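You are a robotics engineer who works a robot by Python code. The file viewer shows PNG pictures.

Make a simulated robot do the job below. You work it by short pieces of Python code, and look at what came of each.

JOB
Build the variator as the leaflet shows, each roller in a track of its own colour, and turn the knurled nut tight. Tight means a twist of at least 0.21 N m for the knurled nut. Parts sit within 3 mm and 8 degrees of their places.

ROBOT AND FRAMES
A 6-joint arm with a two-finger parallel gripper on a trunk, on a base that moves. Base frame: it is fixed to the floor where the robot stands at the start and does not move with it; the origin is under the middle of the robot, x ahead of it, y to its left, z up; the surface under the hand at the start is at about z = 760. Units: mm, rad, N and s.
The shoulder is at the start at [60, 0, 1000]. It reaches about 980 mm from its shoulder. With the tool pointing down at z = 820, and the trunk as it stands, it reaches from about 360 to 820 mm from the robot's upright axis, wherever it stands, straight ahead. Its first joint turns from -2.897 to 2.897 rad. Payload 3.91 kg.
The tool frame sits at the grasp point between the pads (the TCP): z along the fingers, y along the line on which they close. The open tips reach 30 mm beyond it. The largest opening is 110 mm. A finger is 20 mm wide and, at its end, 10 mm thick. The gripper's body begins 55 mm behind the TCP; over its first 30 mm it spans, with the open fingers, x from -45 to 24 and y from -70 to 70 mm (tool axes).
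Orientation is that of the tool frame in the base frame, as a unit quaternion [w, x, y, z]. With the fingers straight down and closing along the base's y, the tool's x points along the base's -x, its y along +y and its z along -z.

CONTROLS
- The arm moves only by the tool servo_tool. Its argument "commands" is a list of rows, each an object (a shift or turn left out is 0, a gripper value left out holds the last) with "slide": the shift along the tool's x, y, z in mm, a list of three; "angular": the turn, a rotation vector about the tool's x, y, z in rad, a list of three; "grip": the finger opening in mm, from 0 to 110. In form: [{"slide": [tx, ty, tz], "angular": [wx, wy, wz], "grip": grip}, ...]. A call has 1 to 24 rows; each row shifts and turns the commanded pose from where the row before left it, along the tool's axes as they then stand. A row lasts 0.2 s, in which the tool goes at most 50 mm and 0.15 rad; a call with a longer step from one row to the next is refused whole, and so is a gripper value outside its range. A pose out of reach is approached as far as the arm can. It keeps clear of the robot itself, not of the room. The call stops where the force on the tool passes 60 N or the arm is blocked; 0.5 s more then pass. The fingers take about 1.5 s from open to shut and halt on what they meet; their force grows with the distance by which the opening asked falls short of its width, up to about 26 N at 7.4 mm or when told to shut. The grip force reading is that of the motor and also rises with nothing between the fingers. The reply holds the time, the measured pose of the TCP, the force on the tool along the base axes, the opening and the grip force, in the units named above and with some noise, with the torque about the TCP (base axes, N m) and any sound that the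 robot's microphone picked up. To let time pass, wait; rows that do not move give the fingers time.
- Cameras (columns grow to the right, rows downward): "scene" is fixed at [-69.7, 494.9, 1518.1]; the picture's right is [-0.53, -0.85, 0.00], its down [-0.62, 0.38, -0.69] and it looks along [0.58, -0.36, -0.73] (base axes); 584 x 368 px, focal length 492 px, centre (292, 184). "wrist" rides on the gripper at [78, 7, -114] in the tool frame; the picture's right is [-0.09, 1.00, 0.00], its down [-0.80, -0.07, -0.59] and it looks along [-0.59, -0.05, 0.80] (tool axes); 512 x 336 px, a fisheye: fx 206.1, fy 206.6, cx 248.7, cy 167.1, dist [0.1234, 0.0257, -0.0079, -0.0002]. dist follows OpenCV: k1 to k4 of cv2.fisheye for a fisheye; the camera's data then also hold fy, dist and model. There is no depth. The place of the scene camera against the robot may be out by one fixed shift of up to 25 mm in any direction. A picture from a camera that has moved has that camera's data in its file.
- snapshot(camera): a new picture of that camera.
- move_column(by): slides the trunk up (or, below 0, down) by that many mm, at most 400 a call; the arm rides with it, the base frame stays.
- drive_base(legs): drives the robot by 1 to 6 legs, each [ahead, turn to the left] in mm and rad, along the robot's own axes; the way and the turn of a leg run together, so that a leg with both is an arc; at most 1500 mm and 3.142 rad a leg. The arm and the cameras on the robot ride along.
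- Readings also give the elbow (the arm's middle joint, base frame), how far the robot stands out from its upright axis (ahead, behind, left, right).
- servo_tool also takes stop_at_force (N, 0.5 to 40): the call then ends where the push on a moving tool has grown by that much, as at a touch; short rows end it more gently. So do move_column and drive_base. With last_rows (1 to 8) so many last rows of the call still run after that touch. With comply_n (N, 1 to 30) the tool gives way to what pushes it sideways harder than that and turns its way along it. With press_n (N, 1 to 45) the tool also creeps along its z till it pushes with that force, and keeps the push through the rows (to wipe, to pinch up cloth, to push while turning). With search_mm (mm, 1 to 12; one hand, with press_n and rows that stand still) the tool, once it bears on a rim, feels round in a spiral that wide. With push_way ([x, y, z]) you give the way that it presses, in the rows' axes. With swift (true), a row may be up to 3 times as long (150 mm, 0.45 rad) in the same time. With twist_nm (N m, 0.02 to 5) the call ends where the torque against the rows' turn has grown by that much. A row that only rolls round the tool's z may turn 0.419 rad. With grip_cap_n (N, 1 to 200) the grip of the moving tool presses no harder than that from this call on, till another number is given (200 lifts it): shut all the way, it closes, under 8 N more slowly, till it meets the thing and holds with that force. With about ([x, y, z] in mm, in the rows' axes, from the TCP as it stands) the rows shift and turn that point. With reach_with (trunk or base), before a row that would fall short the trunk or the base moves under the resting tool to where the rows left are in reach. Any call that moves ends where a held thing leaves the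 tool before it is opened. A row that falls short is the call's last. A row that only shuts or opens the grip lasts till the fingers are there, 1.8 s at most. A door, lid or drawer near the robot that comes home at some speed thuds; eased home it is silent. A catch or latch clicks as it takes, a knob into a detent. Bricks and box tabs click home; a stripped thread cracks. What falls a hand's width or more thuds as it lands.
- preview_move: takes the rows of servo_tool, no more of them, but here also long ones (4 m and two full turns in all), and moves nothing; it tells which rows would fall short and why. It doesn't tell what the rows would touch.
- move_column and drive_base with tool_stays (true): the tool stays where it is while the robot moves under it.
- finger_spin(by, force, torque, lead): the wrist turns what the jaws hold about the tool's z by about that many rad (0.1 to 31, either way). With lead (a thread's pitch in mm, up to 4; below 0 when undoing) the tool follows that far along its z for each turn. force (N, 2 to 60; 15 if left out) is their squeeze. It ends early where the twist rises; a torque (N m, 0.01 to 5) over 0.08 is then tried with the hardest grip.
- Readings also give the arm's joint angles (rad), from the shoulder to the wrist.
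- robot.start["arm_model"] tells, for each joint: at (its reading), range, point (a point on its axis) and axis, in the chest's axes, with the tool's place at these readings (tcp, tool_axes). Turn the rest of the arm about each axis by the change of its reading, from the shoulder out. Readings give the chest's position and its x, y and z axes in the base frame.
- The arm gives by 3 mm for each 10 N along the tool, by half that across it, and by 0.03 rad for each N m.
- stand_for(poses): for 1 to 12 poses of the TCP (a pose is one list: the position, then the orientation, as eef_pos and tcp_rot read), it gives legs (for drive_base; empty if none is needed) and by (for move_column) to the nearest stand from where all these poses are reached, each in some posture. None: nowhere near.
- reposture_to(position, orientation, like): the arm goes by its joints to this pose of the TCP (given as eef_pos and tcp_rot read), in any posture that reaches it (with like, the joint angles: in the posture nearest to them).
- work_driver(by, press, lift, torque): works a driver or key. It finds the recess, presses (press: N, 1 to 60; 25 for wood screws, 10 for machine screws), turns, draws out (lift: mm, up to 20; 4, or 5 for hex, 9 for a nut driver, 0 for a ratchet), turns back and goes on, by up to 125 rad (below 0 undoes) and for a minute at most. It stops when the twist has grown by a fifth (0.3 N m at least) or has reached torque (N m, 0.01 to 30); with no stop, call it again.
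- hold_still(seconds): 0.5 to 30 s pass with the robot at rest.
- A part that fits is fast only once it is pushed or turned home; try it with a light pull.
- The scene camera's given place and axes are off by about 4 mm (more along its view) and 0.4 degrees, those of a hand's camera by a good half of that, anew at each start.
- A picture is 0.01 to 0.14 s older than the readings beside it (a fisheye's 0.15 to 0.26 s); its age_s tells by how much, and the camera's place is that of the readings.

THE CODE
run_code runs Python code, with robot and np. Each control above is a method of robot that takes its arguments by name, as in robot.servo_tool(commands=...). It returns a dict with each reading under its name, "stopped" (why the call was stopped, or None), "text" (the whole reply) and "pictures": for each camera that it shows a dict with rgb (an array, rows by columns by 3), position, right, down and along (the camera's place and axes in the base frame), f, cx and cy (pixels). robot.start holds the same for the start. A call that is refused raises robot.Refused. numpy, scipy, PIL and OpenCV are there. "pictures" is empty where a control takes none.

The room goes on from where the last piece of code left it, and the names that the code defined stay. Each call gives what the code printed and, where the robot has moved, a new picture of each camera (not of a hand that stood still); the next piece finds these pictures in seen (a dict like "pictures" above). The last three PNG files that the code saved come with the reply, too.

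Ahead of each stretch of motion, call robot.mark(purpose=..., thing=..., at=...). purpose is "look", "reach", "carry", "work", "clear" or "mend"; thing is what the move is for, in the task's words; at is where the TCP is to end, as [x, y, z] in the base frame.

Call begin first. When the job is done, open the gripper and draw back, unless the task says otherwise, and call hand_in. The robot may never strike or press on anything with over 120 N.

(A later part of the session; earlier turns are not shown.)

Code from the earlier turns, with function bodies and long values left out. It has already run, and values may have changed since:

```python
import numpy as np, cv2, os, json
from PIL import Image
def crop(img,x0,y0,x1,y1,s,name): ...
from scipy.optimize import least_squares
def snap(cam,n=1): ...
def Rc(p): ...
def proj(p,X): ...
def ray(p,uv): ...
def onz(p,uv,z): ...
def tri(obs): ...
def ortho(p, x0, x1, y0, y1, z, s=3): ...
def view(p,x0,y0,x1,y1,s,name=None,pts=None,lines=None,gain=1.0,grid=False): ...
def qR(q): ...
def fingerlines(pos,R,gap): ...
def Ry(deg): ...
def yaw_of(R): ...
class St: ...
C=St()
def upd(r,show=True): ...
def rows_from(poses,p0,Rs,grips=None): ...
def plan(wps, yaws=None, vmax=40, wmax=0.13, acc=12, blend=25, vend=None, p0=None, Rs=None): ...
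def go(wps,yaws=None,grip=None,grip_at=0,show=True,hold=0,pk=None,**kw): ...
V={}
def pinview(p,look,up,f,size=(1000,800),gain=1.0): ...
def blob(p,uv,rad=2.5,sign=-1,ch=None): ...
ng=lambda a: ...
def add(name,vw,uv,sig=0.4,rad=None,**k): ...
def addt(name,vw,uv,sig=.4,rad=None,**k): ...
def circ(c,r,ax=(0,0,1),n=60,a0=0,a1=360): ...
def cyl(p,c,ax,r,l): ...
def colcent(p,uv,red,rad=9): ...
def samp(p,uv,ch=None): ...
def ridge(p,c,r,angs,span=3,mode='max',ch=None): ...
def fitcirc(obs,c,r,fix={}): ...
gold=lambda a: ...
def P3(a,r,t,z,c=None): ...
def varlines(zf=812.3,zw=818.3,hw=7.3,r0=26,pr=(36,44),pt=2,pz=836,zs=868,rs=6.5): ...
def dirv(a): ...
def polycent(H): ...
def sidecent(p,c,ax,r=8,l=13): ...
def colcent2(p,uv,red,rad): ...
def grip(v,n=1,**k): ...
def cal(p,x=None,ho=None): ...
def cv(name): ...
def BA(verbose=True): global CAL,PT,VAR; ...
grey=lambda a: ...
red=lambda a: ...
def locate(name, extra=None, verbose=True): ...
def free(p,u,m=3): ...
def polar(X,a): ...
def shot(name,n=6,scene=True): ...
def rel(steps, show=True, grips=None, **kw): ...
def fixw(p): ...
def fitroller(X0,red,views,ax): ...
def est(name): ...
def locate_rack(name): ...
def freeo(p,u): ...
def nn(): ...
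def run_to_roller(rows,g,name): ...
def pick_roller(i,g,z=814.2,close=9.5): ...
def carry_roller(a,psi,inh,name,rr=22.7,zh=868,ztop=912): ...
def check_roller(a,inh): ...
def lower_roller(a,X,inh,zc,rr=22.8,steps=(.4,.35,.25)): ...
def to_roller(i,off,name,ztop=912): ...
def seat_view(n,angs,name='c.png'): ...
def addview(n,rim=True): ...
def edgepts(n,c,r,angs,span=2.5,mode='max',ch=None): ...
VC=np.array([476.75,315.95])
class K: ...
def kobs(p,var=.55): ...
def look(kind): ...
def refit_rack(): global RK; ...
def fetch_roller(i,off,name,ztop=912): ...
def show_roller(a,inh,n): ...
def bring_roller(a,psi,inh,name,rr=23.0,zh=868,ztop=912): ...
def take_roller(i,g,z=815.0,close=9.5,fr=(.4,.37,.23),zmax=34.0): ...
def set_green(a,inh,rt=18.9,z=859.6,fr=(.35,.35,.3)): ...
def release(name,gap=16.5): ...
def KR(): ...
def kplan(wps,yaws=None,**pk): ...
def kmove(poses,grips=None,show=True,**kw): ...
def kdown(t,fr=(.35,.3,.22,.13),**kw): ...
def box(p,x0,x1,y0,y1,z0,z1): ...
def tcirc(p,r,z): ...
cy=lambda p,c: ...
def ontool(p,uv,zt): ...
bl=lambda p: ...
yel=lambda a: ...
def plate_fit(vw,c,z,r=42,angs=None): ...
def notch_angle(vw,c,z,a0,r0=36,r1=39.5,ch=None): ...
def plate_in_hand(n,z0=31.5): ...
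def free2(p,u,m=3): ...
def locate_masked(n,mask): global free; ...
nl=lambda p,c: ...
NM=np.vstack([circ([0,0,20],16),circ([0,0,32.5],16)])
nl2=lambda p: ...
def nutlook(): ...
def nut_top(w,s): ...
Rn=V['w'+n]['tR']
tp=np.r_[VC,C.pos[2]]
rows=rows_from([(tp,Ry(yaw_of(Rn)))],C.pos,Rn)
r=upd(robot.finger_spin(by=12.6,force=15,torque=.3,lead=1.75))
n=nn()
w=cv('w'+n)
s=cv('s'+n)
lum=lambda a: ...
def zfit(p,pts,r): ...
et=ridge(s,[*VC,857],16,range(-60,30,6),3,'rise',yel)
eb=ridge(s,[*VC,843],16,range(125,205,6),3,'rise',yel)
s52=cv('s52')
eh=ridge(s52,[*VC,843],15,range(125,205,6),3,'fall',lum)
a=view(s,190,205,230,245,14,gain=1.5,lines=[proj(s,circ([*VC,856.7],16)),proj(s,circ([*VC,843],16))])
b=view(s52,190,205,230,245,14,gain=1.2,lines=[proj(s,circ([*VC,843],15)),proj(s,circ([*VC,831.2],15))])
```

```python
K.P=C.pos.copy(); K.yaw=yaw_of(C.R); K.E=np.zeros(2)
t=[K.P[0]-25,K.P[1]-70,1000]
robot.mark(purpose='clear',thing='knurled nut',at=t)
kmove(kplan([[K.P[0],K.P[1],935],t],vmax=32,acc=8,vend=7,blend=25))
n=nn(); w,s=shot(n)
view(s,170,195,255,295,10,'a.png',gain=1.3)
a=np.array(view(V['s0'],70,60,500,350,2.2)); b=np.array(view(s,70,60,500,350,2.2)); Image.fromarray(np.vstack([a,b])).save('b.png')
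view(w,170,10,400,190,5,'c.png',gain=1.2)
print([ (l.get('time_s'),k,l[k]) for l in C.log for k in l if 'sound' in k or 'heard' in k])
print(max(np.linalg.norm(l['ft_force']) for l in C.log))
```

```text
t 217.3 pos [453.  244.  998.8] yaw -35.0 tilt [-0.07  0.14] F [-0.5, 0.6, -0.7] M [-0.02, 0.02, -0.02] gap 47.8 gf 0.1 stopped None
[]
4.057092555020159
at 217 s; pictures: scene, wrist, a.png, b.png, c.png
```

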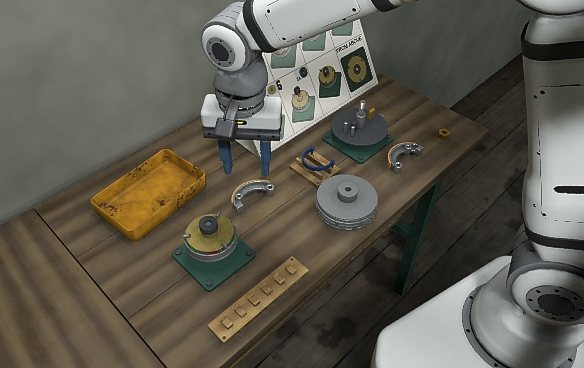

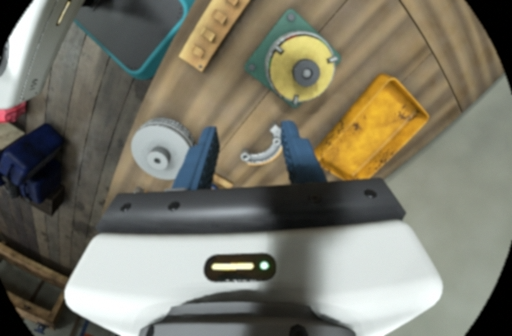

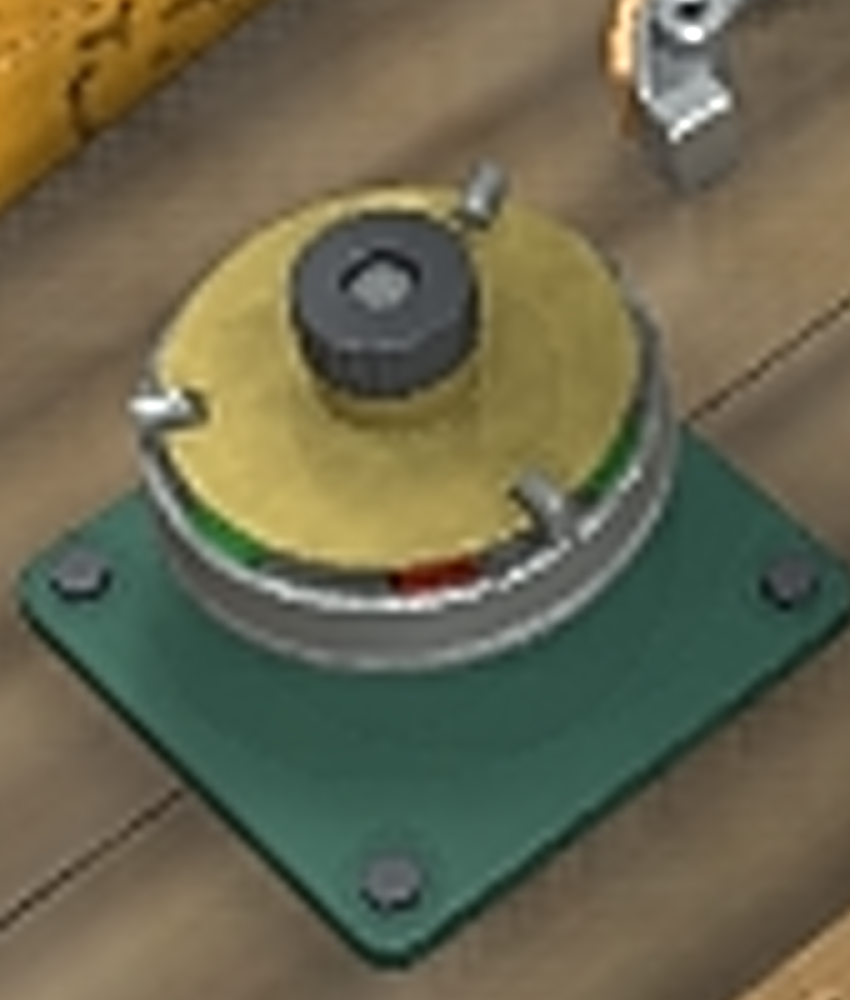

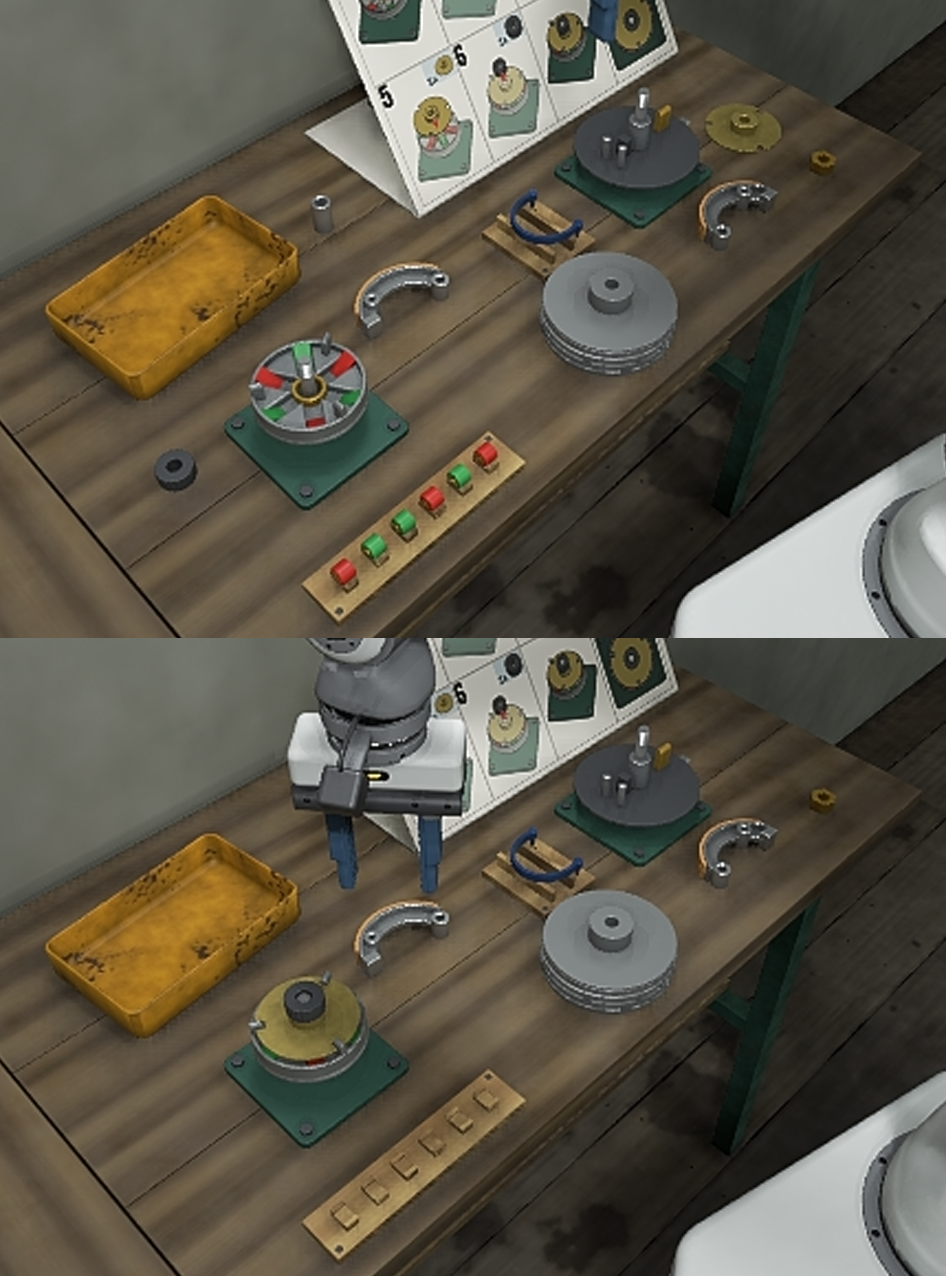

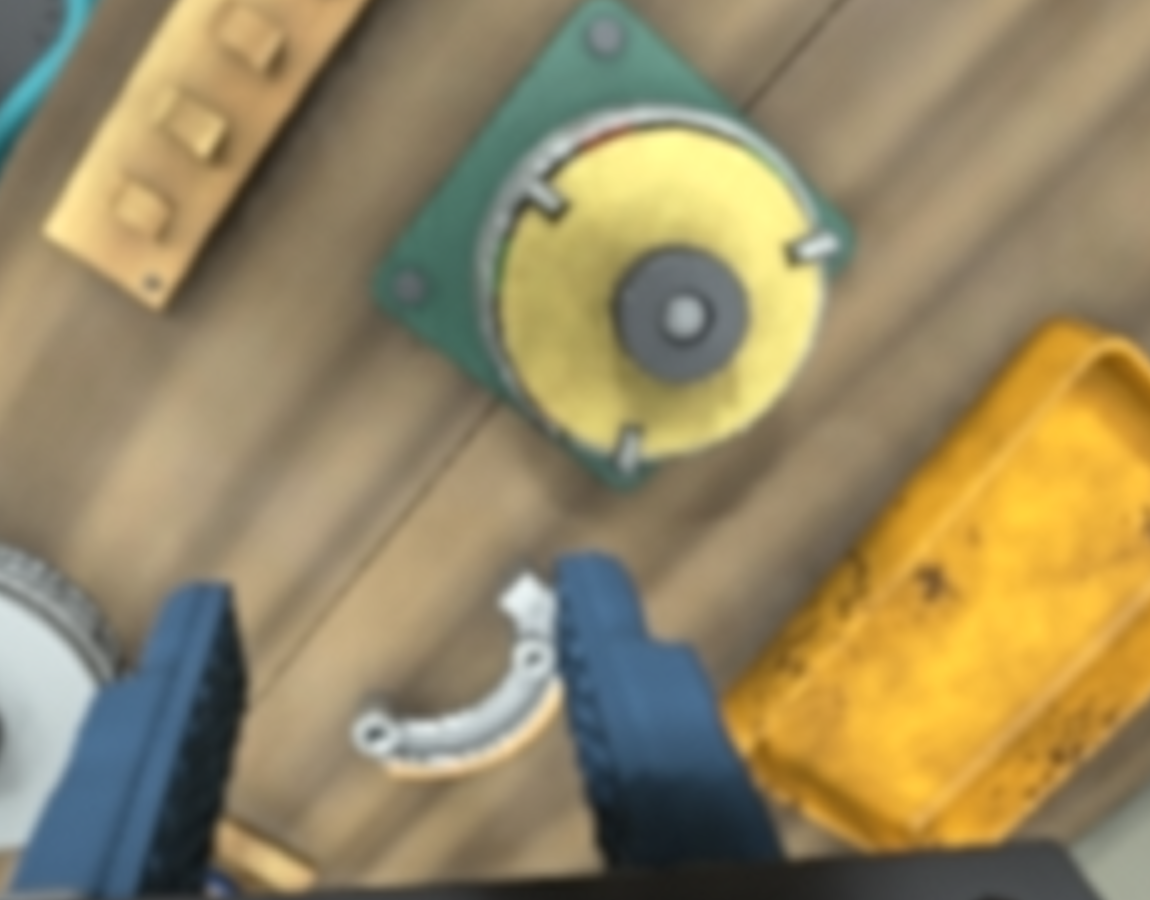

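Request:
hand_in()

```text
Handed in.
```

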